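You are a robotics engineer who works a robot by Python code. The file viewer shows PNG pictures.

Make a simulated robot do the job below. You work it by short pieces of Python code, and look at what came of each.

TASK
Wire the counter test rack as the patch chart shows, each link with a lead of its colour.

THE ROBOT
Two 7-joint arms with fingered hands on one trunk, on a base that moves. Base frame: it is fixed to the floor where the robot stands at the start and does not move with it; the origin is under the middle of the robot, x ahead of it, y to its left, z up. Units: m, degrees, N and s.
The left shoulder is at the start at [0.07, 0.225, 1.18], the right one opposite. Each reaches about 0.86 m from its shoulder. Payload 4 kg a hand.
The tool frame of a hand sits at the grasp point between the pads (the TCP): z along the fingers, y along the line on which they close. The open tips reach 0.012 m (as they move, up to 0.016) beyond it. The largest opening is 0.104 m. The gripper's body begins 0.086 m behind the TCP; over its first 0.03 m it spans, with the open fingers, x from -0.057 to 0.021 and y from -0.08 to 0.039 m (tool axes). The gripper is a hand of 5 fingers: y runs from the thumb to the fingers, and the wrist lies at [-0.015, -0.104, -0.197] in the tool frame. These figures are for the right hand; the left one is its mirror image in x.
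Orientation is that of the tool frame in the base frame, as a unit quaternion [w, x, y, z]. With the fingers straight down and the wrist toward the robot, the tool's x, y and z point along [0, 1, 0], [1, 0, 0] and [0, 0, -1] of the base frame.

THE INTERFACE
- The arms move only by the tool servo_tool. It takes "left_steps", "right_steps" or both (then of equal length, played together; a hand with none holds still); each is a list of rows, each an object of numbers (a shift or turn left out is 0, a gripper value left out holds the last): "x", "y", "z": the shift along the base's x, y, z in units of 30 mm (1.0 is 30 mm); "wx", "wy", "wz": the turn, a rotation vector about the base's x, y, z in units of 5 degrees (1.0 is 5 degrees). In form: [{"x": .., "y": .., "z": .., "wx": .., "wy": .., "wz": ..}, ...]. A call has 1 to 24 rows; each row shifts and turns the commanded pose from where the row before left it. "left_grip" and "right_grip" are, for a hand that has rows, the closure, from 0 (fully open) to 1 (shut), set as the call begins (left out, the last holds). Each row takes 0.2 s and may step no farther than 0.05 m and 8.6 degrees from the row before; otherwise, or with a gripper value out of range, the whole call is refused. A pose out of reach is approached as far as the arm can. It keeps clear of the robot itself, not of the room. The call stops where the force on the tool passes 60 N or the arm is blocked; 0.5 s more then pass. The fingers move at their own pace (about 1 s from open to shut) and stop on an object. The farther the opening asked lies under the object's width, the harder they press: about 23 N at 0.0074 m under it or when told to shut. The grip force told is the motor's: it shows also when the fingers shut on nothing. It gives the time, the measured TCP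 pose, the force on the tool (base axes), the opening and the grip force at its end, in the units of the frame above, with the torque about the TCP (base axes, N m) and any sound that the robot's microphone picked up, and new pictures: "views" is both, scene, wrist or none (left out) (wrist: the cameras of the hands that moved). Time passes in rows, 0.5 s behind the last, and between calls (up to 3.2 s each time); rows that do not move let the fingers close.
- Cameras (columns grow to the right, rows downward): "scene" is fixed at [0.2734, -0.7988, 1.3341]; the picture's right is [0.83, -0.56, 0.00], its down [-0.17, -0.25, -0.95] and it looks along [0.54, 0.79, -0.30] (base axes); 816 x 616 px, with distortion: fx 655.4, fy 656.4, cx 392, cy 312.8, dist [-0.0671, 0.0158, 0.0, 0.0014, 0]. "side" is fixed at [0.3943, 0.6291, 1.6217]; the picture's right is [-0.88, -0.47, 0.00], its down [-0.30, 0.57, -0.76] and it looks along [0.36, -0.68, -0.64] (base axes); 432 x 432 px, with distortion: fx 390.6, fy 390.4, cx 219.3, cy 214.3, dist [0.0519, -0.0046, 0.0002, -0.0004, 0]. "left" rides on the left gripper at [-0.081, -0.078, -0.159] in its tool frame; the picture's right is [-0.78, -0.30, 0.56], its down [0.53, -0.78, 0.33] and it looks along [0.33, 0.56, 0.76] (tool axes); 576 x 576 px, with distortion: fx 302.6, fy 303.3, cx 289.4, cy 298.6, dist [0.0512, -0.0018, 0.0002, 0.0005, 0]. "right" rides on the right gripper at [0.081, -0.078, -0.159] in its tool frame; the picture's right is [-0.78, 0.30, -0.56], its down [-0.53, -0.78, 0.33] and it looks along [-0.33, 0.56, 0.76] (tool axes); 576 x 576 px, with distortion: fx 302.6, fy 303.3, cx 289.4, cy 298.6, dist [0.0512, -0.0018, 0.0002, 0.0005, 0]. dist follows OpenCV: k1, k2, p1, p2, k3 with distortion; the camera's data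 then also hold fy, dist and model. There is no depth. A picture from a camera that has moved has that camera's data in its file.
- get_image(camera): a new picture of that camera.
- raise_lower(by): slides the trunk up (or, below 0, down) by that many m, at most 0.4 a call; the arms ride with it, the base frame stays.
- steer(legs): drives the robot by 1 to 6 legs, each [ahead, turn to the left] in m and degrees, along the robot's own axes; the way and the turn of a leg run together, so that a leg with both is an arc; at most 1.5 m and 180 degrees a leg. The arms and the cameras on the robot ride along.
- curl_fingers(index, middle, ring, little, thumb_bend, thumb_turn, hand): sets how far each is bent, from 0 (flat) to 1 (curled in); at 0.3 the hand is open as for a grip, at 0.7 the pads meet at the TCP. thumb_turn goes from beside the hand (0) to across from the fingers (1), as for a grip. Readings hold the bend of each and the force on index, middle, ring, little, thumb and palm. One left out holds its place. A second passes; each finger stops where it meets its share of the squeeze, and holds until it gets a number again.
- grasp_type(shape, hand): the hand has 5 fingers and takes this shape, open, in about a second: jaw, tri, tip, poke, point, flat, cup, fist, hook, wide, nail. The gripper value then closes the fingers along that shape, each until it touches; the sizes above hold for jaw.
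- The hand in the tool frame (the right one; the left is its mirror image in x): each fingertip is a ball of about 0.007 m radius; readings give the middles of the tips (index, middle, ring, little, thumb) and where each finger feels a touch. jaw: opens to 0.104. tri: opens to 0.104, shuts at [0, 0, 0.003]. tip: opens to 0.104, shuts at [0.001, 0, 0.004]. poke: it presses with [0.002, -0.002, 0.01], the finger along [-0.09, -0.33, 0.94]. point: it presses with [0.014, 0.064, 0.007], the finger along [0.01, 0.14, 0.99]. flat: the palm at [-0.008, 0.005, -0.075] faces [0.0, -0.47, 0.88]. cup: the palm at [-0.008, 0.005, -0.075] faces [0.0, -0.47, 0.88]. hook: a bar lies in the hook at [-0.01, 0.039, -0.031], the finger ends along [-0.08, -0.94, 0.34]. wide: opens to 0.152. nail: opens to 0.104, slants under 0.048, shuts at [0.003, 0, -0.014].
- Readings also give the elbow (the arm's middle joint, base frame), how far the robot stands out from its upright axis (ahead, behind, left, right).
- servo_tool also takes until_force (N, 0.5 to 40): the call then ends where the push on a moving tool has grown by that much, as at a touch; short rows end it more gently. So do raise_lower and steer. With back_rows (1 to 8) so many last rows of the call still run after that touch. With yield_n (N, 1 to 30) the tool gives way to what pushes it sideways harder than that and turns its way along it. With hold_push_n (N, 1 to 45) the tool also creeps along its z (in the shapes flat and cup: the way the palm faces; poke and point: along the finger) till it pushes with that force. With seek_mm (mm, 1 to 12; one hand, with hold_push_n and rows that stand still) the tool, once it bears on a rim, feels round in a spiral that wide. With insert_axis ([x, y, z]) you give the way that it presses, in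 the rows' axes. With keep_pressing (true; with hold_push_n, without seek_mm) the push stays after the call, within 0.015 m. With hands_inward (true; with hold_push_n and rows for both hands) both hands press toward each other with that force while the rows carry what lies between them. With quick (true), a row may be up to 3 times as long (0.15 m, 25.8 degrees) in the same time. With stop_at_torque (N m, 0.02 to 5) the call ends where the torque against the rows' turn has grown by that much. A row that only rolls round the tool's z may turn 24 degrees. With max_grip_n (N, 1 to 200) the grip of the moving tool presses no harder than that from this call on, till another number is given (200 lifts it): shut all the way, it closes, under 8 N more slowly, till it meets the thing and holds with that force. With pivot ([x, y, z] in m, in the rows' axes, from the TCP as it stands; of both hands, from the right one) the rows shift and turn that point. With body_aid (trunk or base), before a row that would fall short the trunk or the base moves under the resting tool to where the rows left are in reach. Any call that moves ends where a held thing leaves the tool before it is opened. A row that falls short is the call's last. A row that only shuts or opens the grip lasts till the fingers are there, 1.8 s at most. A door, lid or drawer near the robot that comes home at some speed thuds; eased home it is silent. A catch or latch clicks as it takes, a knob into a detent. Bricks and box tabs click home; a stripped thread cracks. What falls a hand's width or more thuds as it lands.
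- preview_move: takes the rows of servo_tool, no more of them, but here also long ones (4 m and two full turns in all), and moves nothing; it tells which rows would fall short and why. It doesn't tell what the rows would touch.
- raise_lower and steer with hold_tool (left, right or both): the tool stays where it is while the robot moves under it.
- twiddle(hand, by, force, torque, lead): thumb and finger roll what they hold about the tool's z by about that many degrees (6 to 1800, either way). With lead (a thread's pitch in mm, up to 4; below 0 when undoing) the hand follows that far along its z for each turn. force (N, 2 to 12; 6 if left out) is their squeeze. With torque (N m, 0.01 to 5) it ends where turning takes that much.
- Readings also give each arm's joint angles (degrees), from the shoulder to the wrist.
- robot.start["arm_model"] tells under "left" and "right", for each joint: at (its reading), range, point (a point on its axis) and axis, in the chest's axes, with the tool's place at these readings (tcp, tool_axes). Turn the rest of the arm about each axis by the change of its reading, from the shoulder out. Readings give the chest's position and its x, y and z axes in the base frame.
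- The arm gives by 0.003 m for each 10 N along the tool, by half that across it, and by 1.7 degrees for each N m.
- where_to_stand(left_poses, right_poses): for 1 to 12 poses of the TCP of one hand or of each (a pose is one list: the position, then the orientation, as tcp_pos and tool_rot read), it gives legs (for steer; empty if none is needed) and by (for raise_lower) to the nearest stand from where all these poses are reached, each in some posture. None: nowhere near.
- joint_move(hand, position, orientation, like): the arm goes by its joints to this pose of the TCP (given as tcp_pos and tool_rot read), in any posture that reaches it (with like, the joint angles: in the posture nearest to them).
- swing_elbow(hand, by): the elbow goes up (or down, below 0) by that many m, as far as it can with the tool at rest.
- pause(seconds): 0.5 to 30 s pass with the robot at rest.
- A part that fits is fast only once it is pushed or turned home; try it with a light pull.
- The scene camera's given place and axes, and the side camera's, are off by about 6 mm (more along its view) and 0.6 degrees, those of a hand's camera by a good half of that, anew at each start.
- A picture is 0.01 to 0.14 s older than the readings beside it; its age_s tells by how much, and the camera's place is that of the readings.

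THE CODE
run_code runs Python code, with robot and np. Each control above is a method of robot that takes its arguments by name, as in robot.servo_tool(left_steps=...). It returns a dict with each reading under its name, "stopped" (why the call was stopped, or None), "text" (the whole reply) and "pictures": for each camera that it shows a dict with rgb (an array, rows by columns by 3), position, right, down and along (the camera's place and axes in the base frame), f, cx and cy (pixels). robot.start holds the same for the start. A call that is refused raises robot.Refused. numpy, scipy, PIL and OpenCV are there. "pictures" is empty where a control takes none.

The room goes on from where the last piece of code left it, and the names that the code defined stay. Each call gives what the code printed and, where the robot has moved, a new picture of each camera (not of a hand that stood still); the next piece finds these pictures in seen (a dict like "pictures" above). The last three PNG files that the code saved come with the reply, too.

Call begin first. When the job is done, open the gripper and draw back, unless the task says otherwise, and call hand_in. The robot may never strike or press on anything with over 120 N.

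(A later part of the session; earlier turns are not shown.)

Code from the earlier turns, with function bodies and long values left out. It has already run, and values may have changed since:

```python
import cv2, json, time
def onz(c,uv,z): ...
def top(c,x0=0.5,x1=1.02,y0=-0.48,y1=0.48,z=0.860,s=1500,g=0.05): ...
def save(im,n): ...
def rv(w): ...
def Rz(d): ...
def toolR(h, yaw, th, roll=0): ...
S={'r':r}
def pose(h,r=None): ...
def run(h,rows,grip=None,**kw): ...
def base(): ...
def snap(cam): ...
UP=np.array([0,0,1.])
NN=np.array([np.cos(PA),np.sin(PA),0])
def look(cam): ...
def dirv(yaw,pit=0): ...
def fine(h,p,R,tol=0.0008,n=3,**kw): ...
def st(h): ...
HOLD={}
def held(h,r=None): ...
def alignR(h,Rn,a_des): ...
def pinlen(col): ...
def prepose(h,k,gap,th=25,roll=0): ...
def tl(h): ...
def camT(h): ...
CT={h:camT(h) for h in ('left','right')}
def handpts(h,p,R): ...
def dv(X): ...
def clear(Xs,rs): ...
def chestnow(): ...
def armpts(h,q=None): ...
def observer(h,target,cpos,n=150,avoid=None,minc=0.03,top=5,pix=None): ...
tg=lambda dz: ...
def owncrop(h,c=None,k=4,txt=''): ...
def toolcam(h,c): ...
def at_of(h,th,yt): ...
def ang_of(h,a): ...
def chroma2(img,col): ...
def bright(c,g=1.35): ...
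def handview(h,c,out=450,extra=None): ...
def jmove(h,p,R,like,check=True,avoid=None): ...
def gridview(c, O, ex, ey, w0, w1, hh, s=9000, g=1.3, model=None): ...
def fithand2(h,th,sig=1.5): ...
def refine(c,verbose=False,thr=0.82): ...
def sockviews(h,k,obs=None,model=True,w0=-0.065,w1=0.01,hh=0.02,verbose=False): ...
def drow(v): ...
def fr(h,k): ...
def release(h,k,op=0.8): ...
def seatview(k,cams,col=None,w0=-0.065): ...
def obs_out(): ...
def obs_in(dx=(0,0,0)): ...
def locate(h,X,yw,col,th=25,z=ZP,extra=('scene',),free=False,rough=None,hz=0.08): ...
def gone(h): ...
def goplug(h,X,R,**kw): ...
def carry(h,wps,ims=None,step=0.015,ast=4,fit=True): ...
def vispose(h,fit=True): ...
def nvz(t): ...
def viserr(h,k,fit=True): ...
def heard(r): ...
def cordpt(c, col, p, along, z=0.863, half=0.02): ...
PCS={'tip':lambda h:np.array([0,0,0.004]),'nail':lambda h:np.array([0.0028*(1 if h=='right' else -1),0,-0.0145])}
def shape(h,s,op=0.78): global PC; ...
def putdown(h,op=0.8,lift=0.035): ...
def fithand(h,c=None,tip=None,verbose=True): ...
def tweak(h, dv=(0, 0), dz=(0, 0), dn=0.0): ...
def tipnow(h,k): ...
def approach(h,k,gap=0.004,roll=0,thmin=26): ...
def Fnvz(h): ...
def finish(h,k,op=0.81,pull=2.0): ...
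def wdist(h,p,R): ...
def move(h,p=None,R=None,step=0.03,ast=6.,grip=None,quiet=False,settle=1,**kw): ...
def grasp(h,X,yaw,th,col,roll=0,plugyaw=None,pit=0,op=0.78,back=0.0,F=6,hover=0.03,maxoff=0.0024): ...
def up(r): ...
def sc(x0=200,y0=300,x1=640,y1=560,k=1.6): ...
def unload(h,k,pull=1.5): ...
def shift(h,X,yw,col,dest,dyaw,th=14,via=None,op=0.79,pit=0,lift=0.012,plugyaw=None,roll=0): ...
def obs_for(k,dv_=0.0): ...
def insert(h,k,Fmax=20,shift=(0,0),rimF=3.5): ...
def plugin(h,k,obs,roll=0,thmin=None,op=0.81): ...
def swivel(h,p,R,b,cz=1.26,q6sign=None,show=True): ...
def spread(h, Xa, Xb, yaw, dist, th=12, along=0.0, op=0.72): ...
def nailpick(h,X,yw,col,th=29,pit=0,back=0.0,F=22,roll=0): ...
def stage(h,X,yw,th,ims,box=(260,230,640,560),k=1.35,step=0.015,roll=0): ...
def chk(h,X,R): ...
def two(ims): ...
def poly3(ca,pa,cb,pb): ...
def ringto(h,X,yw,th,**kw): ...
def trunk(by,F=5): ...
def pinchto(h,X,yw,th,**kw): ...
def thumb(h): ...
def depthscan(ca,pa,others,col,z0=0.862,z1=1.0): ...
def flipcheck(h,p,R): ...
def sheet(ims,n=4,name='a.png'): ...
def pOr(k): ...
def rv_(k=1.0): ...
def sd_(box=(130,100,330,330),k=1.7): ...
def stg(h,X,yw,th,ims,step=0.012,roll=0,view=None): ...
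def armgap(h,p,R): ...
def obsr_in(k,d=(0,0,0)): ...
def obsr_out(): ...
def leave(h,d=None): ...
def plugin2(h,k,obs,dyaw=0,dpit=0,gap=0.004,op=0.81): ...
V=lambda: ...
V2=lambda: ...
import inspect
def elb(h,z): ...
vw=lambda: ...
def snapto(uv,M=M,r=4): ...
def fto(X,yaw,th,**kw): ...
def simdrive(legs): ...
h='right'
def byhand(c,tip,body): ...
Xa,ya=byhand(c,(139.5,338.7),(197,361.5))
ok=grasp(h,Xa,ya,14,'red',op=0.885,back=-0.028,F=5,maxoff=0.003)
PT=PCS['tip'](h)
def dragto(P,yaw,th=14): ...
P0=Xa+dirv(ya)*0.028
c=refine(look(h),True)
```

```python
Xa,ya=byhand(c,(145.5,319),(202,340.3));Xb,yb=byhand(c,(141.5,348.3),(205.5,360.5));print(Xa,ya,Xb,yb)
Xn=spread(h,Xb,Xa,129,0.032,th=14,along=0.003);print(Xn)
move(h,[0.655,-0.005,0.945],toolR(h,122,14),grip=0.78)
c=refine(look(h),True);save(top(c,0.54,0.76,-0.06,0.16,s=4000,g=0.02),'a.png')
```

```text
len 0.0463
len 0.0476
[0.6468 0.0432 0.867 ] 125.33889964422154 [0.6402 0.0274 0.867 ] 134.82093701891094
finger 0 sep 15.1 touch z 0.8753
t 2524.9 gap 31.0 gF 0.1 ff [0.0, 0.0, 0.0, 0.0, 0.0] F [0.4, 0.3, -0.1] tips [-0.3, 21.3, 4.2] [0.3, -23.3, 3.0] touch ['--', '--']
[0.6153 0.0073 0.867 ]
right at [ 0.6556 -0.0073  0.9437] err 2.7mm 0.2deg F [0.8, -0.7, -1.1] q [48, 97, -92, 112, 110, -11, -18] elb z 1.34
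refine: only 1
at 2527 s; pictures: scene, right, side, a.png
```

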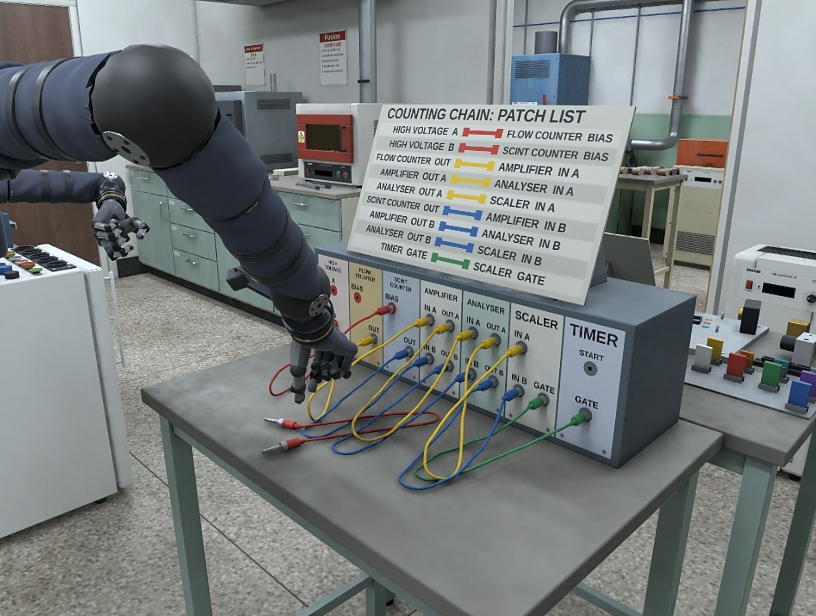

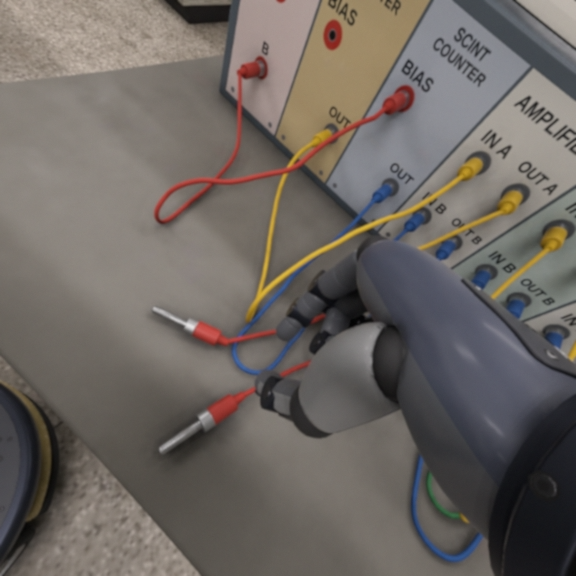

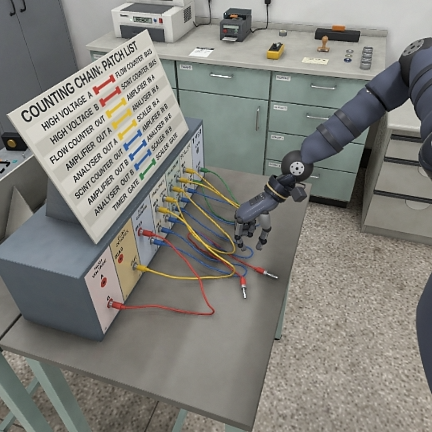

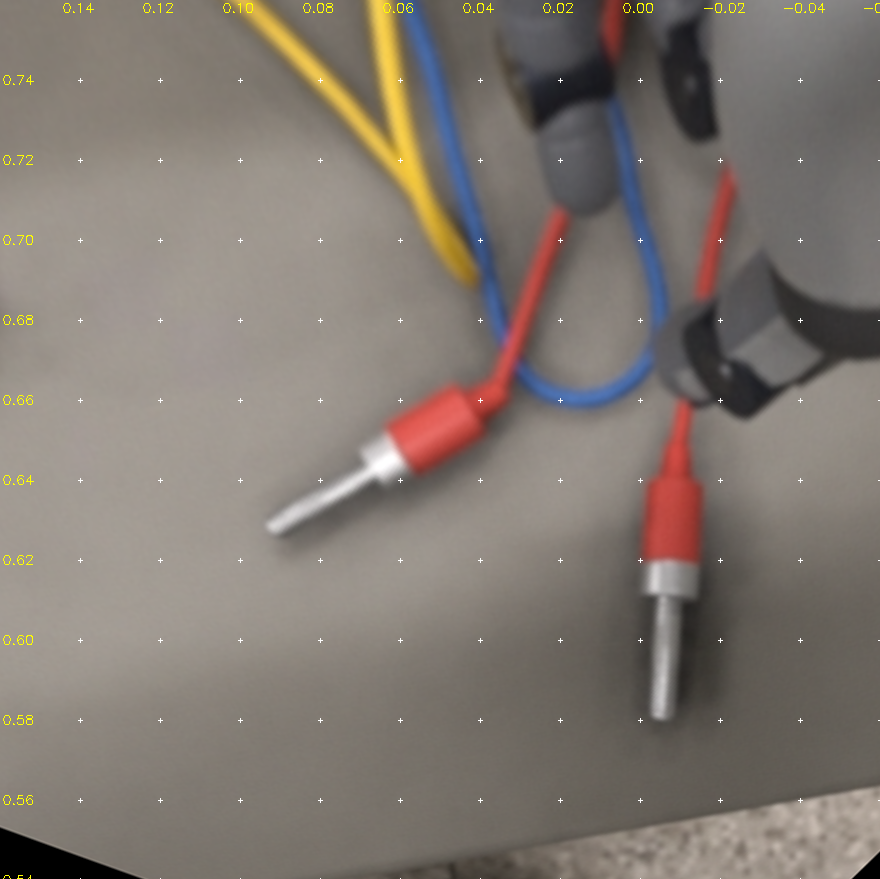

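```python
Xa,ya=byhand(c,(152.5,309),(207,333));print(Xa,ya)
ok=grasp(h,Xa,ya,14,'red',op=0.79,back=-0.004,F=6,maxoff=0.003);print(ok)
ims=[];vw2=lambda:sc(140,330,460,490,1.4)
if ok:
    for P,yaw in (([0.645,0.065,0.880],115),([0.625,0.125,0.882],100)):
        ok=ok and carry(h,[(np.array(P),toolR(h,yaw,14))],step=0.012,ast=5,fit=False);ims.append(vw2())
sheet(ims,3)
```

```text
len 0.0472
[0.6507 0.0489 0.867 ] 122.23056925201439
pinch-aim mm [ 0.6 -0.2  1.6]
t 2535.0 gap 19.8 gF 0.1 ff [0.0, 0.0, 0.0, 0.0, 6.1] F [0.2, -1.56, 5.84] tips [-0.3, 18.4, 3.5] [-1.2, -17.9, 3.2] touch ['--', [-7.1, -20.2, 12.3]]
t 2536.8 gap 5.7 gF 5.7 ff [7.0, 0.0, 0.0, 0.1, 10.6] F [-0.75, -1.03, 5.55] tips [1.6, 11.6, 4.2] [0.0, -13.3, 3.5] touch [[0.4, 6.1, 4.8], [-2.4, -10.4, 7.0]]
th 14.1 off 1.8
True
   at [0.645 0.064 0.876] F [0.2 0.4 0.2] gF 3.3 gap 0.0064 q [23, 83, -73, 114, 12, -17, 83]
   at [0.625 0.125 0.884] F [-0.5 -0.2 -0.4] gF 2.8 gap 0.0064 q [18, 74, -68, 124, 2, -45, 100]
at 2540 s; pictures: scene, right, side, a.png
```

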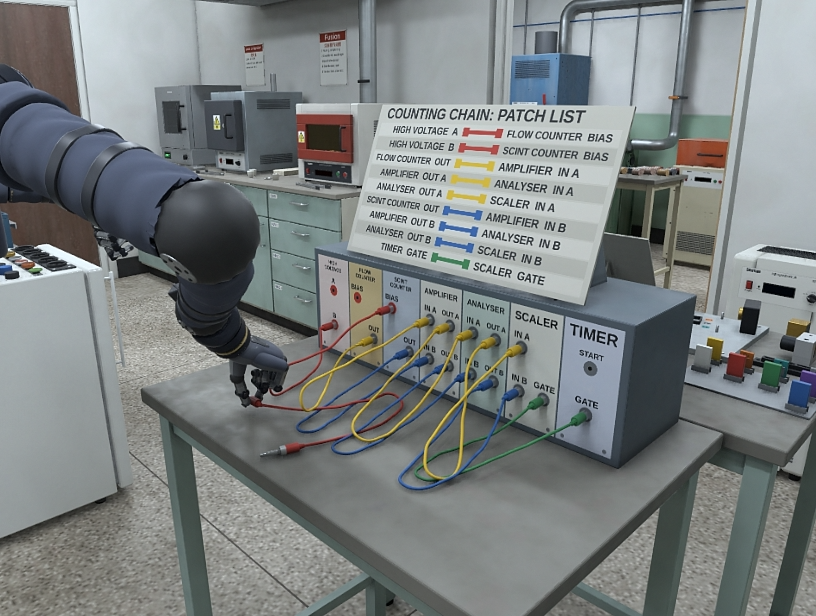

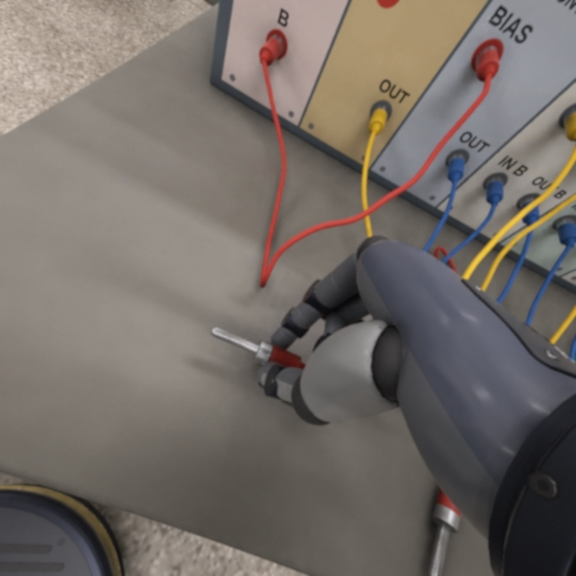

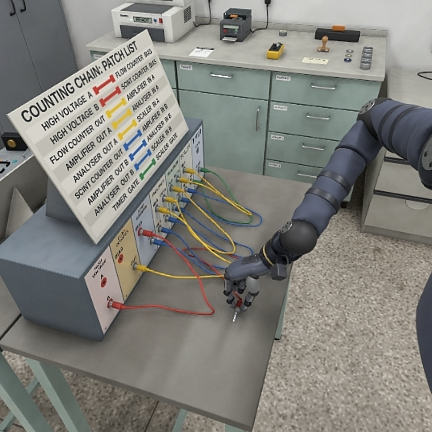

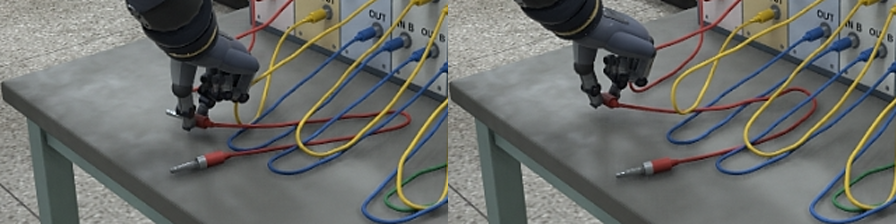

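```python
ims=[]
for P,yaw in (([0.615,0.19,0.884],90),([0.625,0.25,0.880],78)):
    ok=ok and carry(h,[(np.array(P),toolR(h,yaw,14))],step=0.012,ast=5,fit=False);ims.append(vw2())
if ok: res=putdown(h);print(res);ims.append(vw2())
sheet(ims,3)
```

```text
at [0.616 0.19  0.885] F [ 0.  -0.6 -0.5] gF 3.0 gap 0.0064 q [19, 60, -66, 126, 1, -66, 102]
   at [0.624 0.252 0.88 ] F [-1.8  0.1  0.6] gF 2.6 gap 0.0065 q [21, 42, -64, 120, -2, -84, 106]
   >> heard: thud, thud
(array([0.6232, 0.2497, 0.8683]), np.float64(78.15600739352716))
at 2553 s; pictures: scene, right, side, a.png
```

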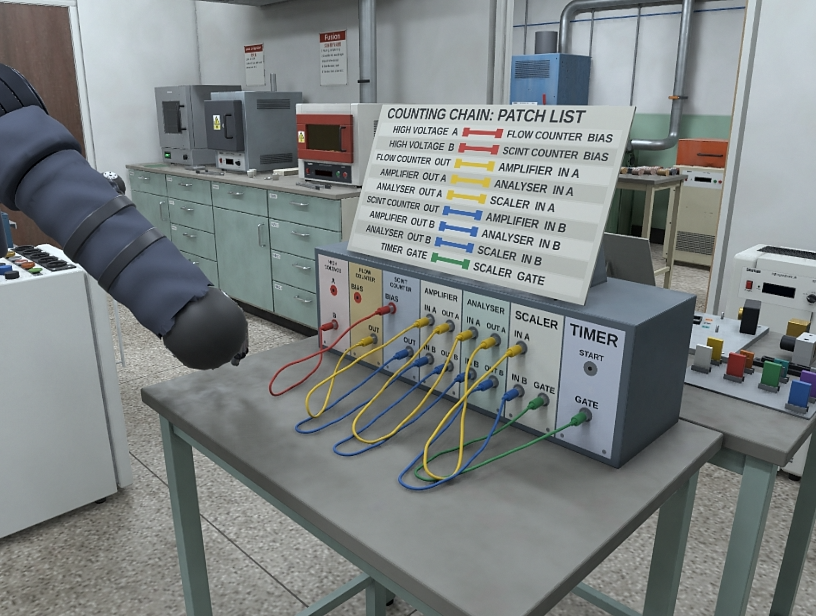

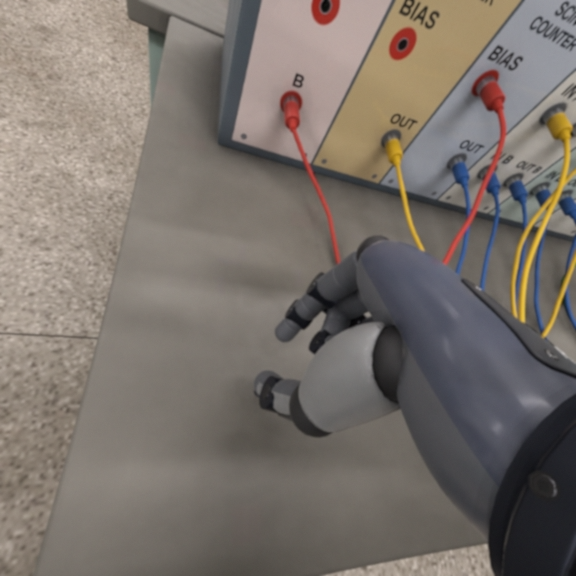

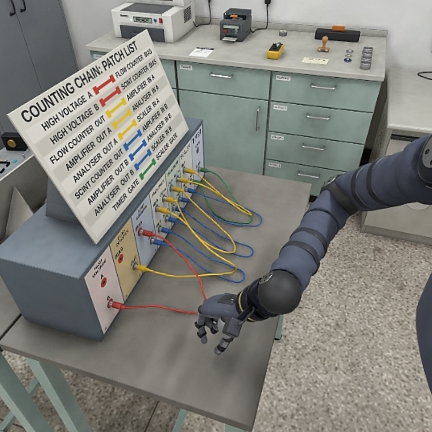

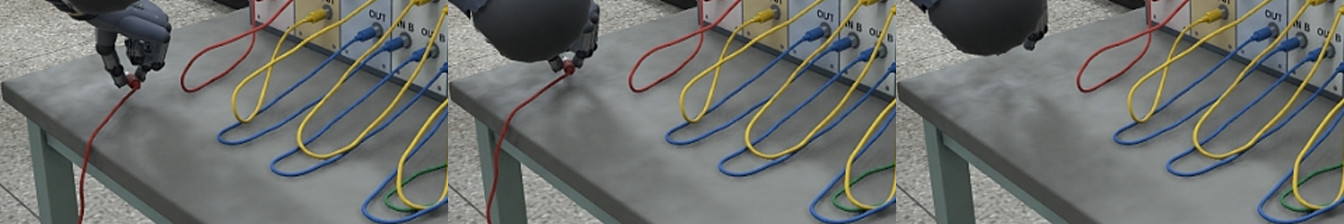

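```python
p,R=pose(h);move(h,p+UP*0.08,R,until_force=4)
cl_=look('left');cr_=look('right');sheet([cl_['rgb'],cr_['rgb']],2);print(S['r']['stands out'],base())
```

```text
right at [0.6245 0.2538 0.9876] err 2.0mm 0.1deg F [-0.7, -0.2, 0.8] q [28, 44, -58, 134, 8, -99, 101] elb z 1.11
[0.627, 0.27, 0.525, 0.516] [ 0.1676  0.2504 21.    ]
at 2560 s; pictures: scene, right, side, a.png
```

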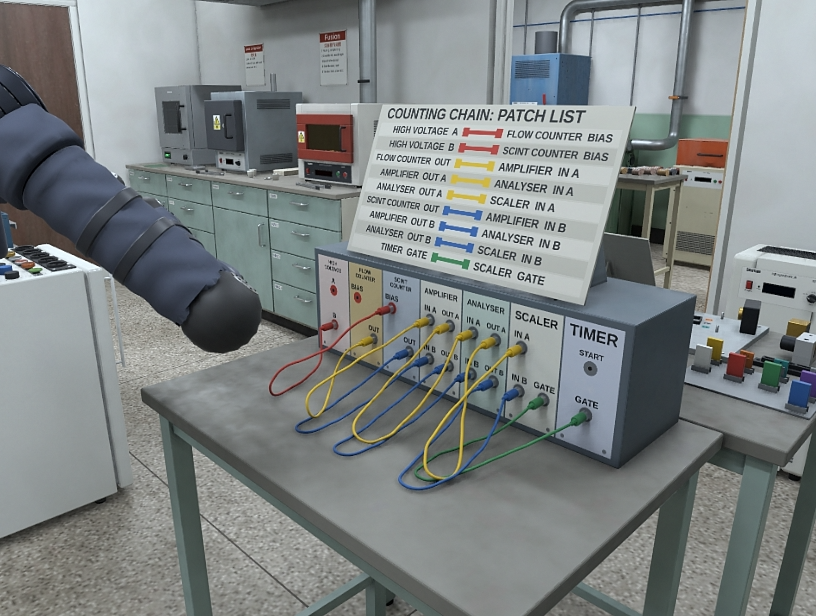

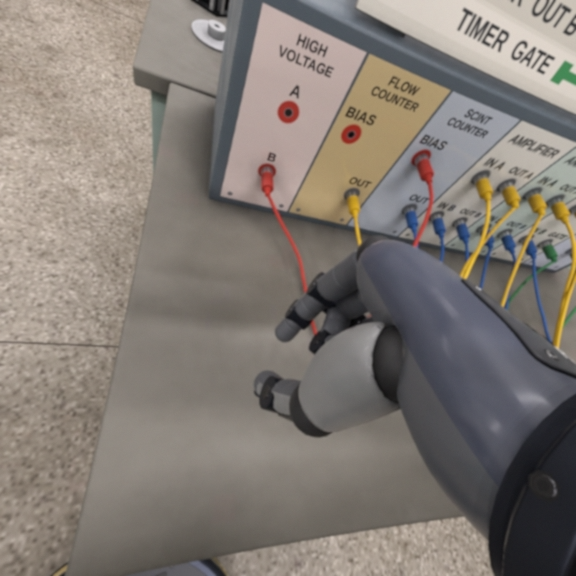

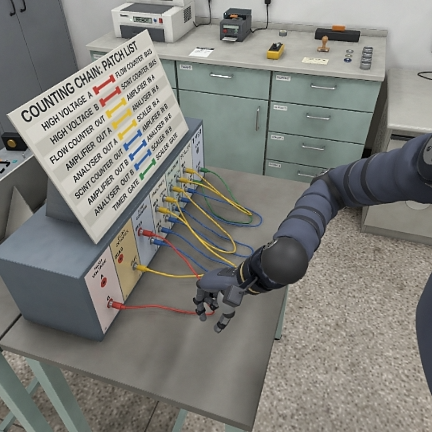

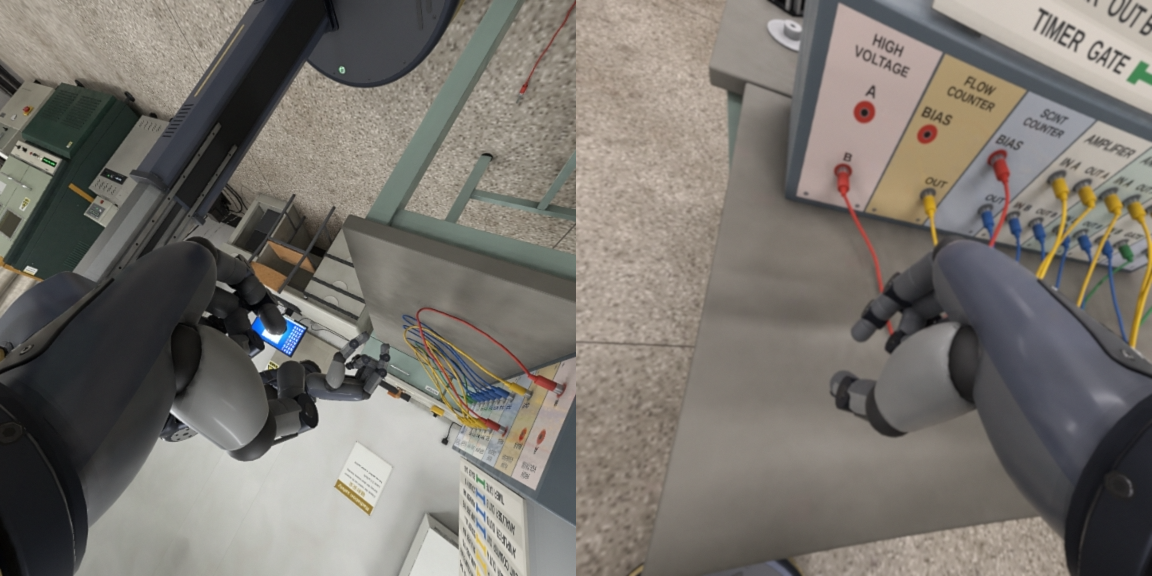

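```python
for uv in ((524,90),(545,52),(574,3),(487,156)): print(uv,np.round(np.ravel(onz(cl_,np.array(uv,float),0.005)),3))
print(cl_['position'],cl_['along'],pose('left')[0],CT['left'])
p,R=pose('left')
W=rv(NN*np.radians(-35));R2=W@R;print('along',W@cl_['along']);W=rv(NN*np.radians(35));print('along',W@cl_['along'])
```

```text
(524, 90) [ 0.652 -0.114  0.005]
(545, 52) [ 0.646 -0.004  0.005]
(574, 3) [0.643 0.105 0.005]
(487, 156) [ 0.665 -0.393  0.005]
[0.6165 0.7876 1.0671] [-0.2849 -0.9486 -0.1377] [0.5795 0.5993 1.0708] (array([-0.0775, -0.0775, -0.1552]), array([[-0.7773, -0.3003,  0.5528],
       [ 0.5387, -0.7716,  0.3383],
       [ 0.3249,  0.5608,  0.7616]]), {'position': array([0.4591, 0.4635, 1.2923]), 'right': array([ 0.3934, -0.8828, -0.2565]), 'down': array([-0.8367, -0.2282, -0.4979]), 'along': array([ 0.3811,  0.4105, -0.8284]), 'f': 302.6, 'cx': 289.4, 'cy': 298.6, 'fy': 303.3, 'dist': array([ 0.0512, -0.0018,  0.0002,  0.0005,  0.    ]), 'model': 'radial', 'age_s': 0.044, 'rgb': array([[[ 57,  57,  58],
        [ 58,  60,  60],
        [ 58,  60,  60],
        ...,
        [183, 185, 188],
        [184, 187, 189],
        [181, 185, 186]],

       [[ 61,  62,  63],
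        [ 56,  57,  58],
        [ 48,  49,  49],
        ...,
        [183, 186, 189],
        [183, 187, 189],
        [183, 187, 189]],

       [[ 54,  54,  55],
        [ 54,  54,  55],
        [ 55,  56,  57],
        ...,
        [181, 186, 187],
        [183, 187, 188],
        [184, 188, 189]],

       ...,

       [[146, 132,  92],
        [ 85,  74,  47],
        [ 27,  21,   8],
        ...,
        [137, 130, 119],
        [138, 132, 120],
        [140, 134, 122]],

       [[151, 134,  91],
        [110,  98,  66],
        [ 42,  35,  18],
        ...,
        [135, 129, 119],
        [137, 131, 121],
        [140, 135, 123]],

       [[151, 133,  87],
        [131, 117,  82],
        [ 55,  47,  28],
        ...,
        [131, 125, 115],
        [133, 127, 117],
        [135, 129, 119]]], shape=(576, 576, 3), dtype=uint8), 'cam': 'left'})
along [-0.299  -0.8689  0.3945]
along [-0.3265 -0.7133 -0.6202]
at 2560 s; pictures: none, as the robot has not moved
```

```python
p,R=pose('left');R2=rv(NN*np.radians(35))@R;p2=np.array([0.47,0.60,0.78]);print(wdist('left',p2,R2),armgap('left',p2,R2))
move('left',[0.52,0.60,0.95],R2,until_force=6);move('left',p2,R2,until_force=6)
cl_=look('left');save(cv2.resize(cl_['rgb'],None,fx=2,fy=2,interpolation=cv2.INTER_CUBIC),'a.png')
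```

```text
0.5347030913622522 (True, 0.38, 0.24, [41, 46, -79, 74, 97, -68, 147])
left at [0.5207 0.5992 0.9514] err 1.8mm 0.3deg F [-0.7, 1.4, 0.3] q [56, 52, -74, 91, 102, -83, 162] elb z 1.21
left at [0.4712 0.6011 0.779 ] err 1.9mm 0.3deg F [-0.3, 0.1, -1.6] q [41, 46, -79, 73, 97, -68, 146] elb z 1.15
at 2574 s; pictures: scene, left, side, a.png
```

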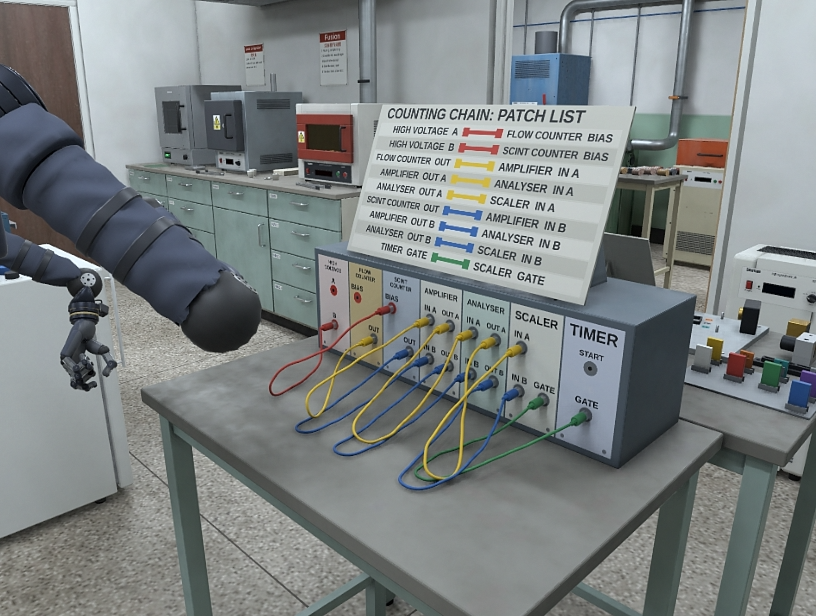

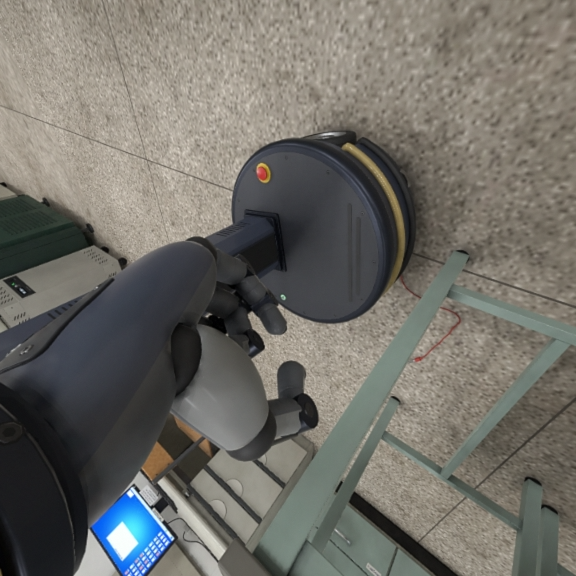

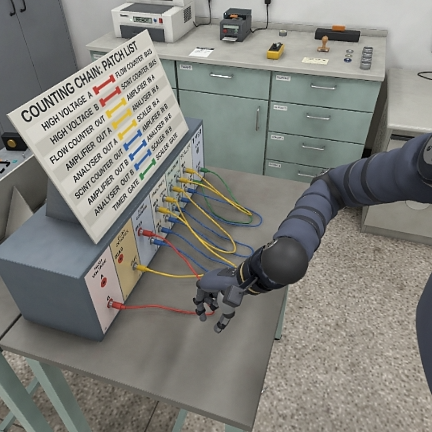

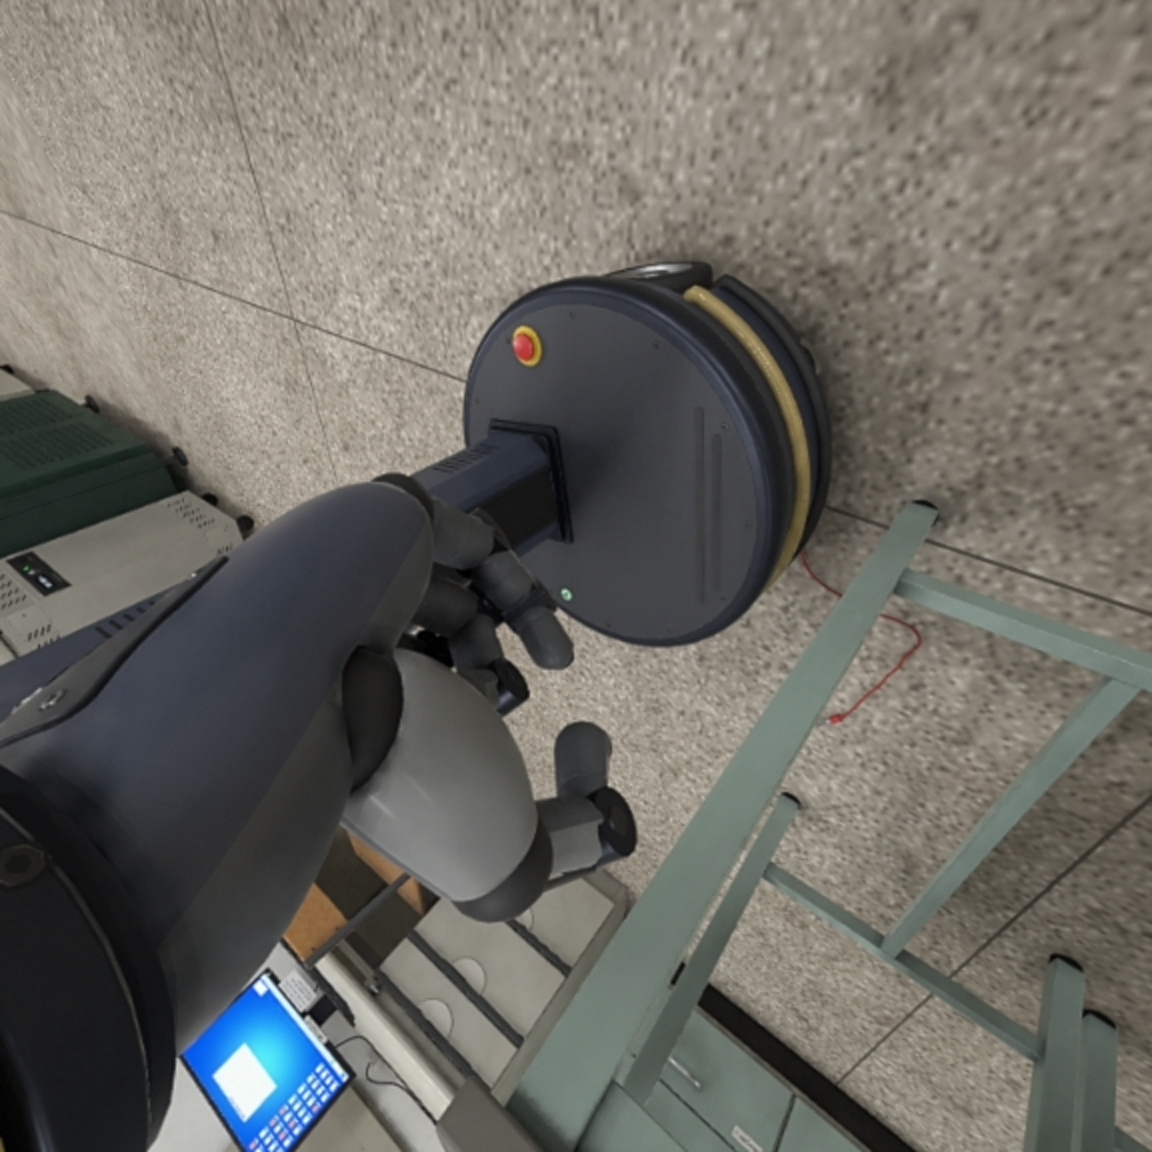

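```python
for uv in ((418,359),(440,342),(460,319),(442,308),(420,297),(402,277),(463,253),(396,400),(534,480)): print(uv,np.round(np.ravel(onz(cl_,np.array(uv,float),0.003)),3))
r=up(robot.steer(legs=[[-0.35,0]]));b=base();print(r['stopped'],b,heard(r))
cl2=look('left');save(top(cl2,0.1,1.0,-0.5,0.5,z=0.003,s=1100,g=0.1),'a.png')
```

```text
(418, 359) [ 0.631 -0.116  0.003]
(440, 342) [0.648 0.008 0.003]
(460, 319) [0.646 0.129 0.003]
(442, 308) [0.587 0.131 0.003]
(420, 297) [0.516 0.126 0.003]
(402, 277) [0.436 0.159 0.003]
(463, 253) [0.541 0.322 0.003]
(396, 400) [ 0.67  -0.396  0.003]
(534, 480) [ 1.144 -0.302  0.003]
None [-0.1551  0.1275 20.7   ] []
at 2577 s; pictures: scene, right, left, side, a.png
```

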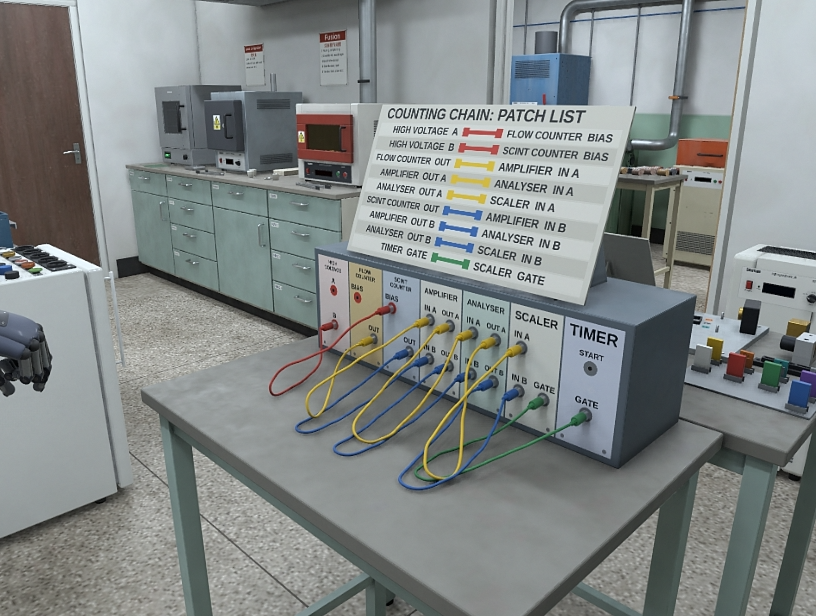

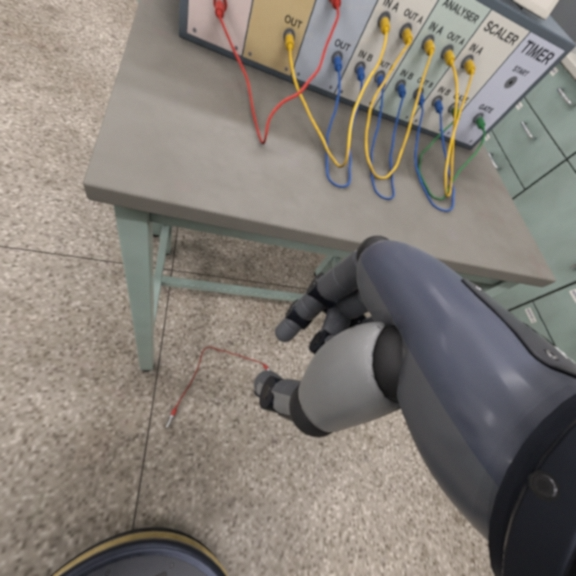

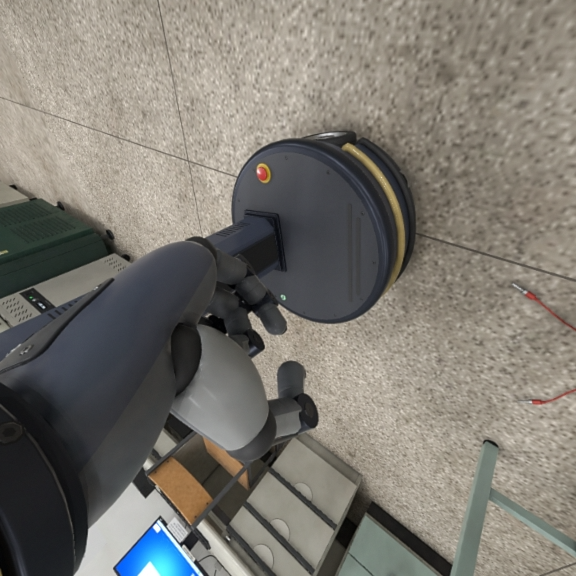

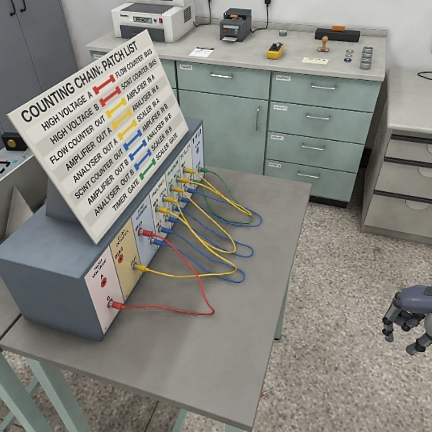

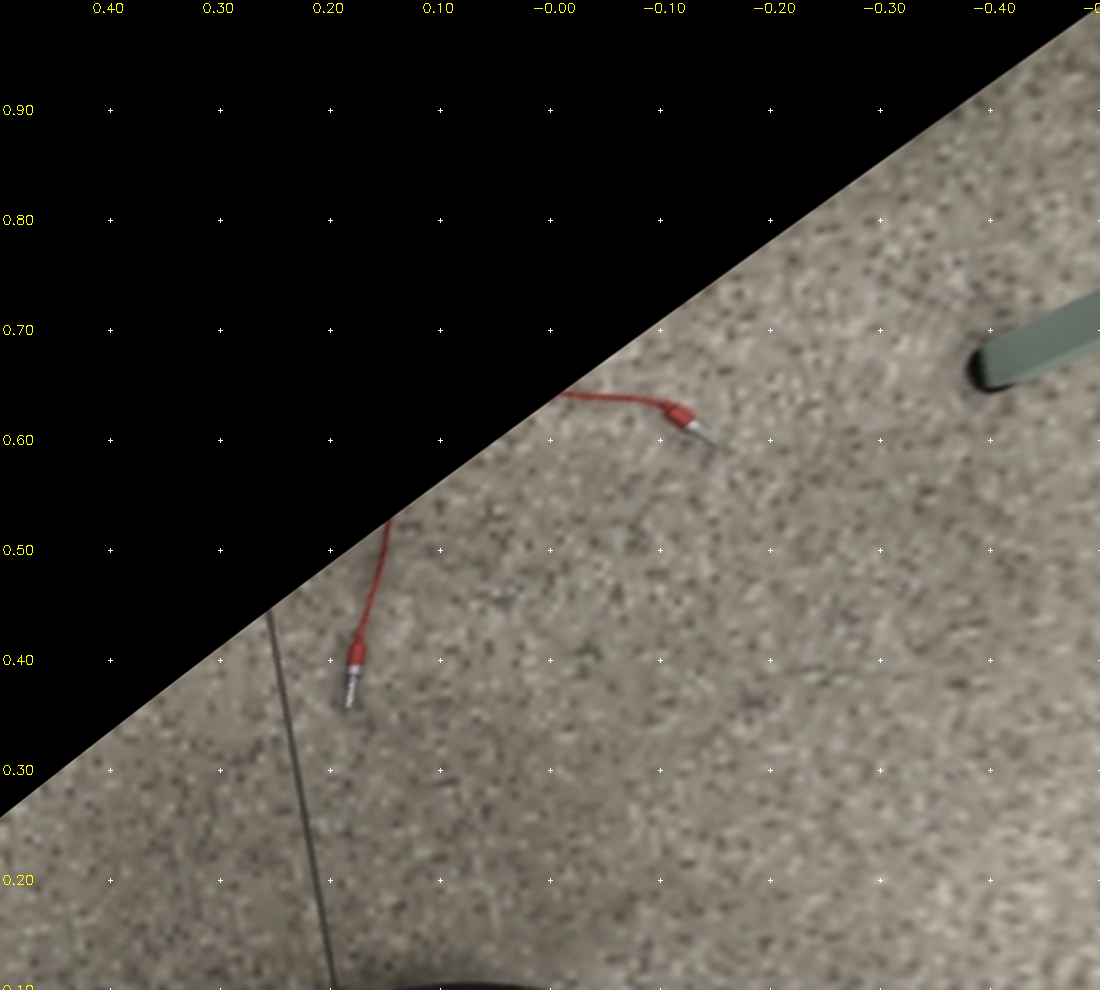

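```python
def clear2(Xs,rs,floor=True):
    d,v=dv(Xs);z=np.atleast_2d(Xs)[:,2]
    def box(d0,d1,v0,v1,z0,z1): return np.linalg.norm(np.c_[np.maximum(0,np.maximum(d0-d,d-d1)),np.maximum(0,np.maximum(v0-v,v-v1)),np.maximum(0,np.maximum(z0-z,z-z1))],axis=1)
    L=[box(-0.3,0.36,-0.465,0.425,0.75,0.86),box(0.285,0.34,0.37,0.425,0,0.8),box(0.285,0.34,-0.45,-0.39,0,0.8),box(-0.3,0.34,0.37,0.425,0.1,0.25),box(-0.3,0.34,-0.45,-0.39,0.1,0.25),box(-0.3,0.12,-0.45,0.42,0.1,0.25),box(-0.25,0,-0.315,0.36,0.86,1.36)]
    if floor: L.append(z)
    return np.min(L,axis=0)-rs
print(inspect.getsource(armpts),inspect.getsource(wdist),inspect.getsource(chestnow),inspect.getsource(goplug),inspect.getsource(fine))
print(S['r']['trunk travel left (down, up)'],S['r']['chest position'])
XF=np.array([0.40,0.175,0.007]);R=toolR('right',173,27);p=XF-R@PCS['nail']('right');A,rr=handpts('right',p,R);print(np.round(A[-2:],3),np.round(clear2(A,rr),3))
for bb in ([-0.155,0.1275,20.7],[-0.06,0.163,20.7],[-0.02,0.18,20.7],[-0.06,0.163,40],[-0.06,0.163,5]):
    for cz in (0.52,0.6):
        o=swivel('right',p,R,np.array(bb),cz=cz,q6sign=-1,show=False);print(bb,cz,[(round(float(e),2),np.round(q).astype(int).tolist()) for e,q in o[::2]])
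```

```text
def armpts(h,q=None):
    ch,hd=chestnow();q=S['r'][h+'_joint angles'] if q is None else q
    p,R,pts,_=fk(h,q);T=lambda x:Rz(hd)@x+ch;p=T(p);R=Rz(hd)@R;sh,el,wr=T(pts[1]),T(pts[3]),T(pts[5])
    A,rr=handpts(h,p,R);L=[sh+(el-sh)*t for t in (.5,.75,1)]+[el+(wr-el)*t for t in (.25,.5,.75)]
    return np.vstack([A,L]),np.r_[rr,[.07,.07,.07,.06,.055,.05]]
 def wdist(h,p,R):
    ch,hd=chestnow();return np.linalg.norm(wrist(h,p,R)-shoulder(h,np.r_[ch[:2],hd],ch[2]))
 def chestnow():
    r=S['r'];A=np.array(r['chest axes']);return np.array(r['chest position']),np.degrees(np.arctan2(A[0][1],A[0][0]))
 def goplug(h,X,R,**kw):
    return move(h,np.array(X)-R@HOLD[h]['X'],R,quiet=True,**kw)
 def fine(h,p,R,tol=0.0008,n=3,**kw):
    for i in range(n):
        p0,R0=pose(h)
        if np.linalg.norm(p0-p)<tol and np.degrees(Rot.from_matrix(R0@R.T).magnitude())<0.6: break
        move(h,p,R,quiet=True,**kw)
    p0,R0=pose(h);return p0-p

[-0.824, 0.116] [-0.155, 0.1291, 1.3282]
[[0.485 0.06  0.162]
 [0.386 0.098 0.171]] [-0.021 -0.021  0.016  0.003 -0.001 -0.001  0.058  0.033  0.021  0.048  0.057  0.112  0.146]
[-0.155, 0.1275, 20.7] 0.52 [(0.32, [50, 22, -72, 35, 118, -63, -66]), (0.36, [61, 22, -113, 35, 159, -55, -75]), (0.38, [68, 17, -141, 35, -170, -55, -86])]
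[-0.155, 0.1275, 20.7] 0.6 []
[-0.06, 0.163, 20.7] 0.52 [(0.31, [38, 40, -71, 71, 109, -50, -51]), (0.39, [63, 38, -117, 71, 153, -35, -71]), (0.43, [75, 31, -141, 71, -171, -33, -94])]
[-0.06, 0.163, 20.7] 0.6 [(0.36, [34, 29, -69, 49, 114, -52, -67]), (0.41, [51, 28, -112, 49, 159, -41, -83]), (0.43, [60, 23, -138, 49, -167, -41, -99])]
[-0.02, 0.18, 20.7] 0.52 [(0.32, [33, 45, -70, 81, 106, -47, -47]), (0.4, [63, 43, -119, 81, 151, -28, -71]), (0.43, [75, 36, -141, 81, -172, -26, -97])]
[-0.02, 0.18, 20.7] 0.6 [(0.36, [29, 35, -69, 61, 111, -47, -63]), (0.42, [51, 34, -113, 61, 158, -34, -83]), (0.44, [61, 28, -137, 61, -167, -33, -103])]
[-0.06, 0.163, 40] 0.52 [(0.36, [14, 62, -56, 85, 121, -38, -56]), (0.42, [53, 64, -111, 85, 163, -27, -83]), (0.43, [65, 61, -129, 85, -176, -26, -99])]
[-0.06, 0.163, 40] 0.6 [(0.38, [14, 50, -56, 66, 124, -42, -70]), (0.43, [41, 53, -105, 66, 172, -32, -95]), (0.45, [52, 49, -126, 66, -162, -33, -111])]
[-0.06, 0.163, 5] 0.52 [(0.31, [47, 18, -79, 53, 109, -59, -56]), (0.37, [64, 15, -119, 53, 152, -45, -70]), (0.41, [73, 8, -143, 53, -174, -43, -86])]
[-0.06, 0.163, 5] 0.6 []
at 2577 s; pictures: none, as the robot has not moved
```

```python
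b=base();rel=lambda x,y,z:np.r_[b[:2],0]+Rz(b[2])@np.array([x,y,z])
p,R=pose('left');pl=rel(0.36,0.33,1.14);print(wdist('left',pl,R),armgap('left',pl,R));move('left',pl,R,until_force=6)
h='right';R=toolR(h,173,27);p=rel(0.34,-0.19,1.02);print(wdist(h,p,R));o=swivel(h,p,R,b,cz=1.328,q6sign=-1)
```

```text
0.39699907935932416 (True, 0.366, 0.532, [65, 84, -62, 111, 120, -102, 161])
left at [0.0646 0.5634 1.1402] err 0.5mm 0.0deg F [-0.1, 0.2, 0.5] q [60, 84, -58, 111, 120, -103, 161] elb z 1.31
0.35670930375100707
      elb 1.23 [34, 71, -53, 119, 107, -57, -23]
      elb 1.28 [63, 74, -87, 119, 114, -48, -27]
      elb 1.32 [93, 72, -121, 119, 124, -40, -34]
      elb 1.37 [112, 65, -145, 119, 138, -33, -45]
      elb 1.37 [112, 65, -145, 119, 139, -32, -45]
      elb 1.37 [112, 65, -145, 119, 139, -32, -45]
at 2593 s; pictures: scene, left, side
```

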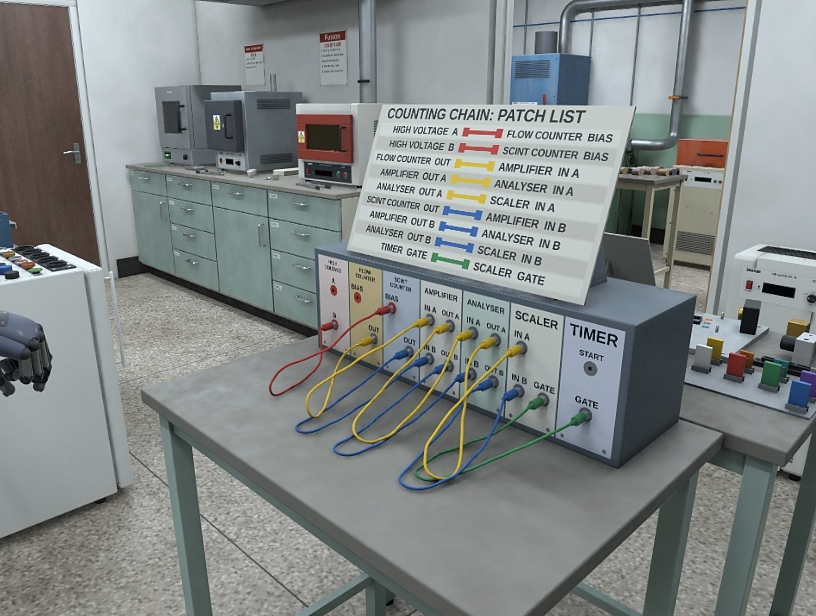

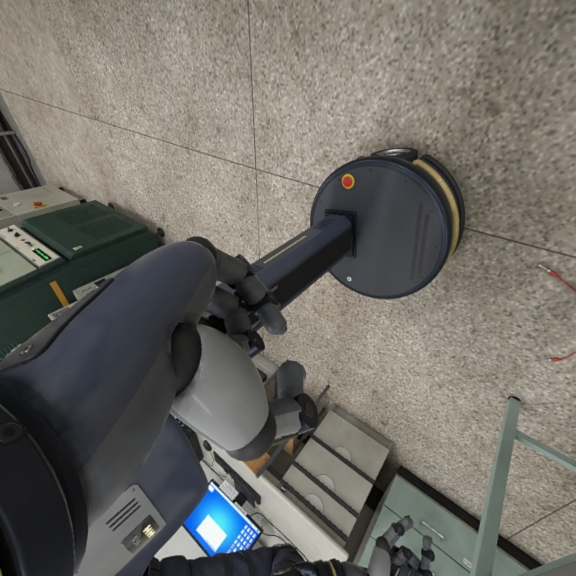

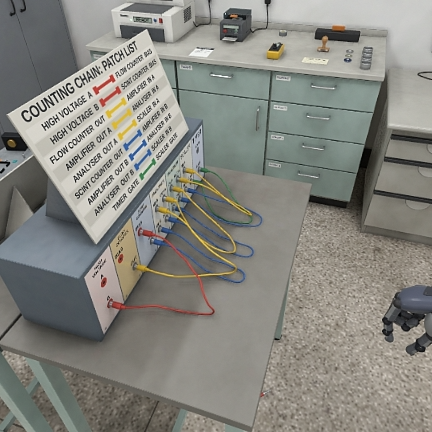

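```python
p=rel(0.40,-0.19,1.02);r=jmove(h,p,R,[45,70,-65,110,112,-52,-30],avoid=armpts('left'))
shape(h,'nail')
for s in ('left','right'):
    A,rr=armpts(s);print(s,'lowest after',np.round((A[:,2]-rr).min()-0.78,3),'min clear',min(clear2(A-UP*t,rr).min() for t in np.linspace(0,0.78,20)).round(3),'min radius',np.round((np.linalg.norm(A[:,:2]-b[:2],axis=1)-rr).min(),3))
r=trunk(-0.39,8)
if not r['stopped']: r=trunk(-0.39,8)
print(S['r']['chest position'],pose(h)[0],S['r'][h+'_elbow'],S['r']['left_elbow'])
```

```text
jmove ik True [ 49.  65. -65. 108. 111. -59. -27.] clear 0.225 other 0.365
right [0.2867, 0.0903, 1.02] [46.0, 64.3, -60.8, 107.7, 109.6, -61.2, -25.8]
left lowest after 0.337 min clear 0.337 min radius 0.331
right lowest after 0.228 min clear 0.124 min radius 0.322
[-0.1543, 0.1289, 0.5485] [0.2858 0.0903 0.2407] [0.212, -0.2859, 0.4475] [-0.2349, 0.6837, 0.5362]
at 2649 s; pictures: scene, right, left, side
```

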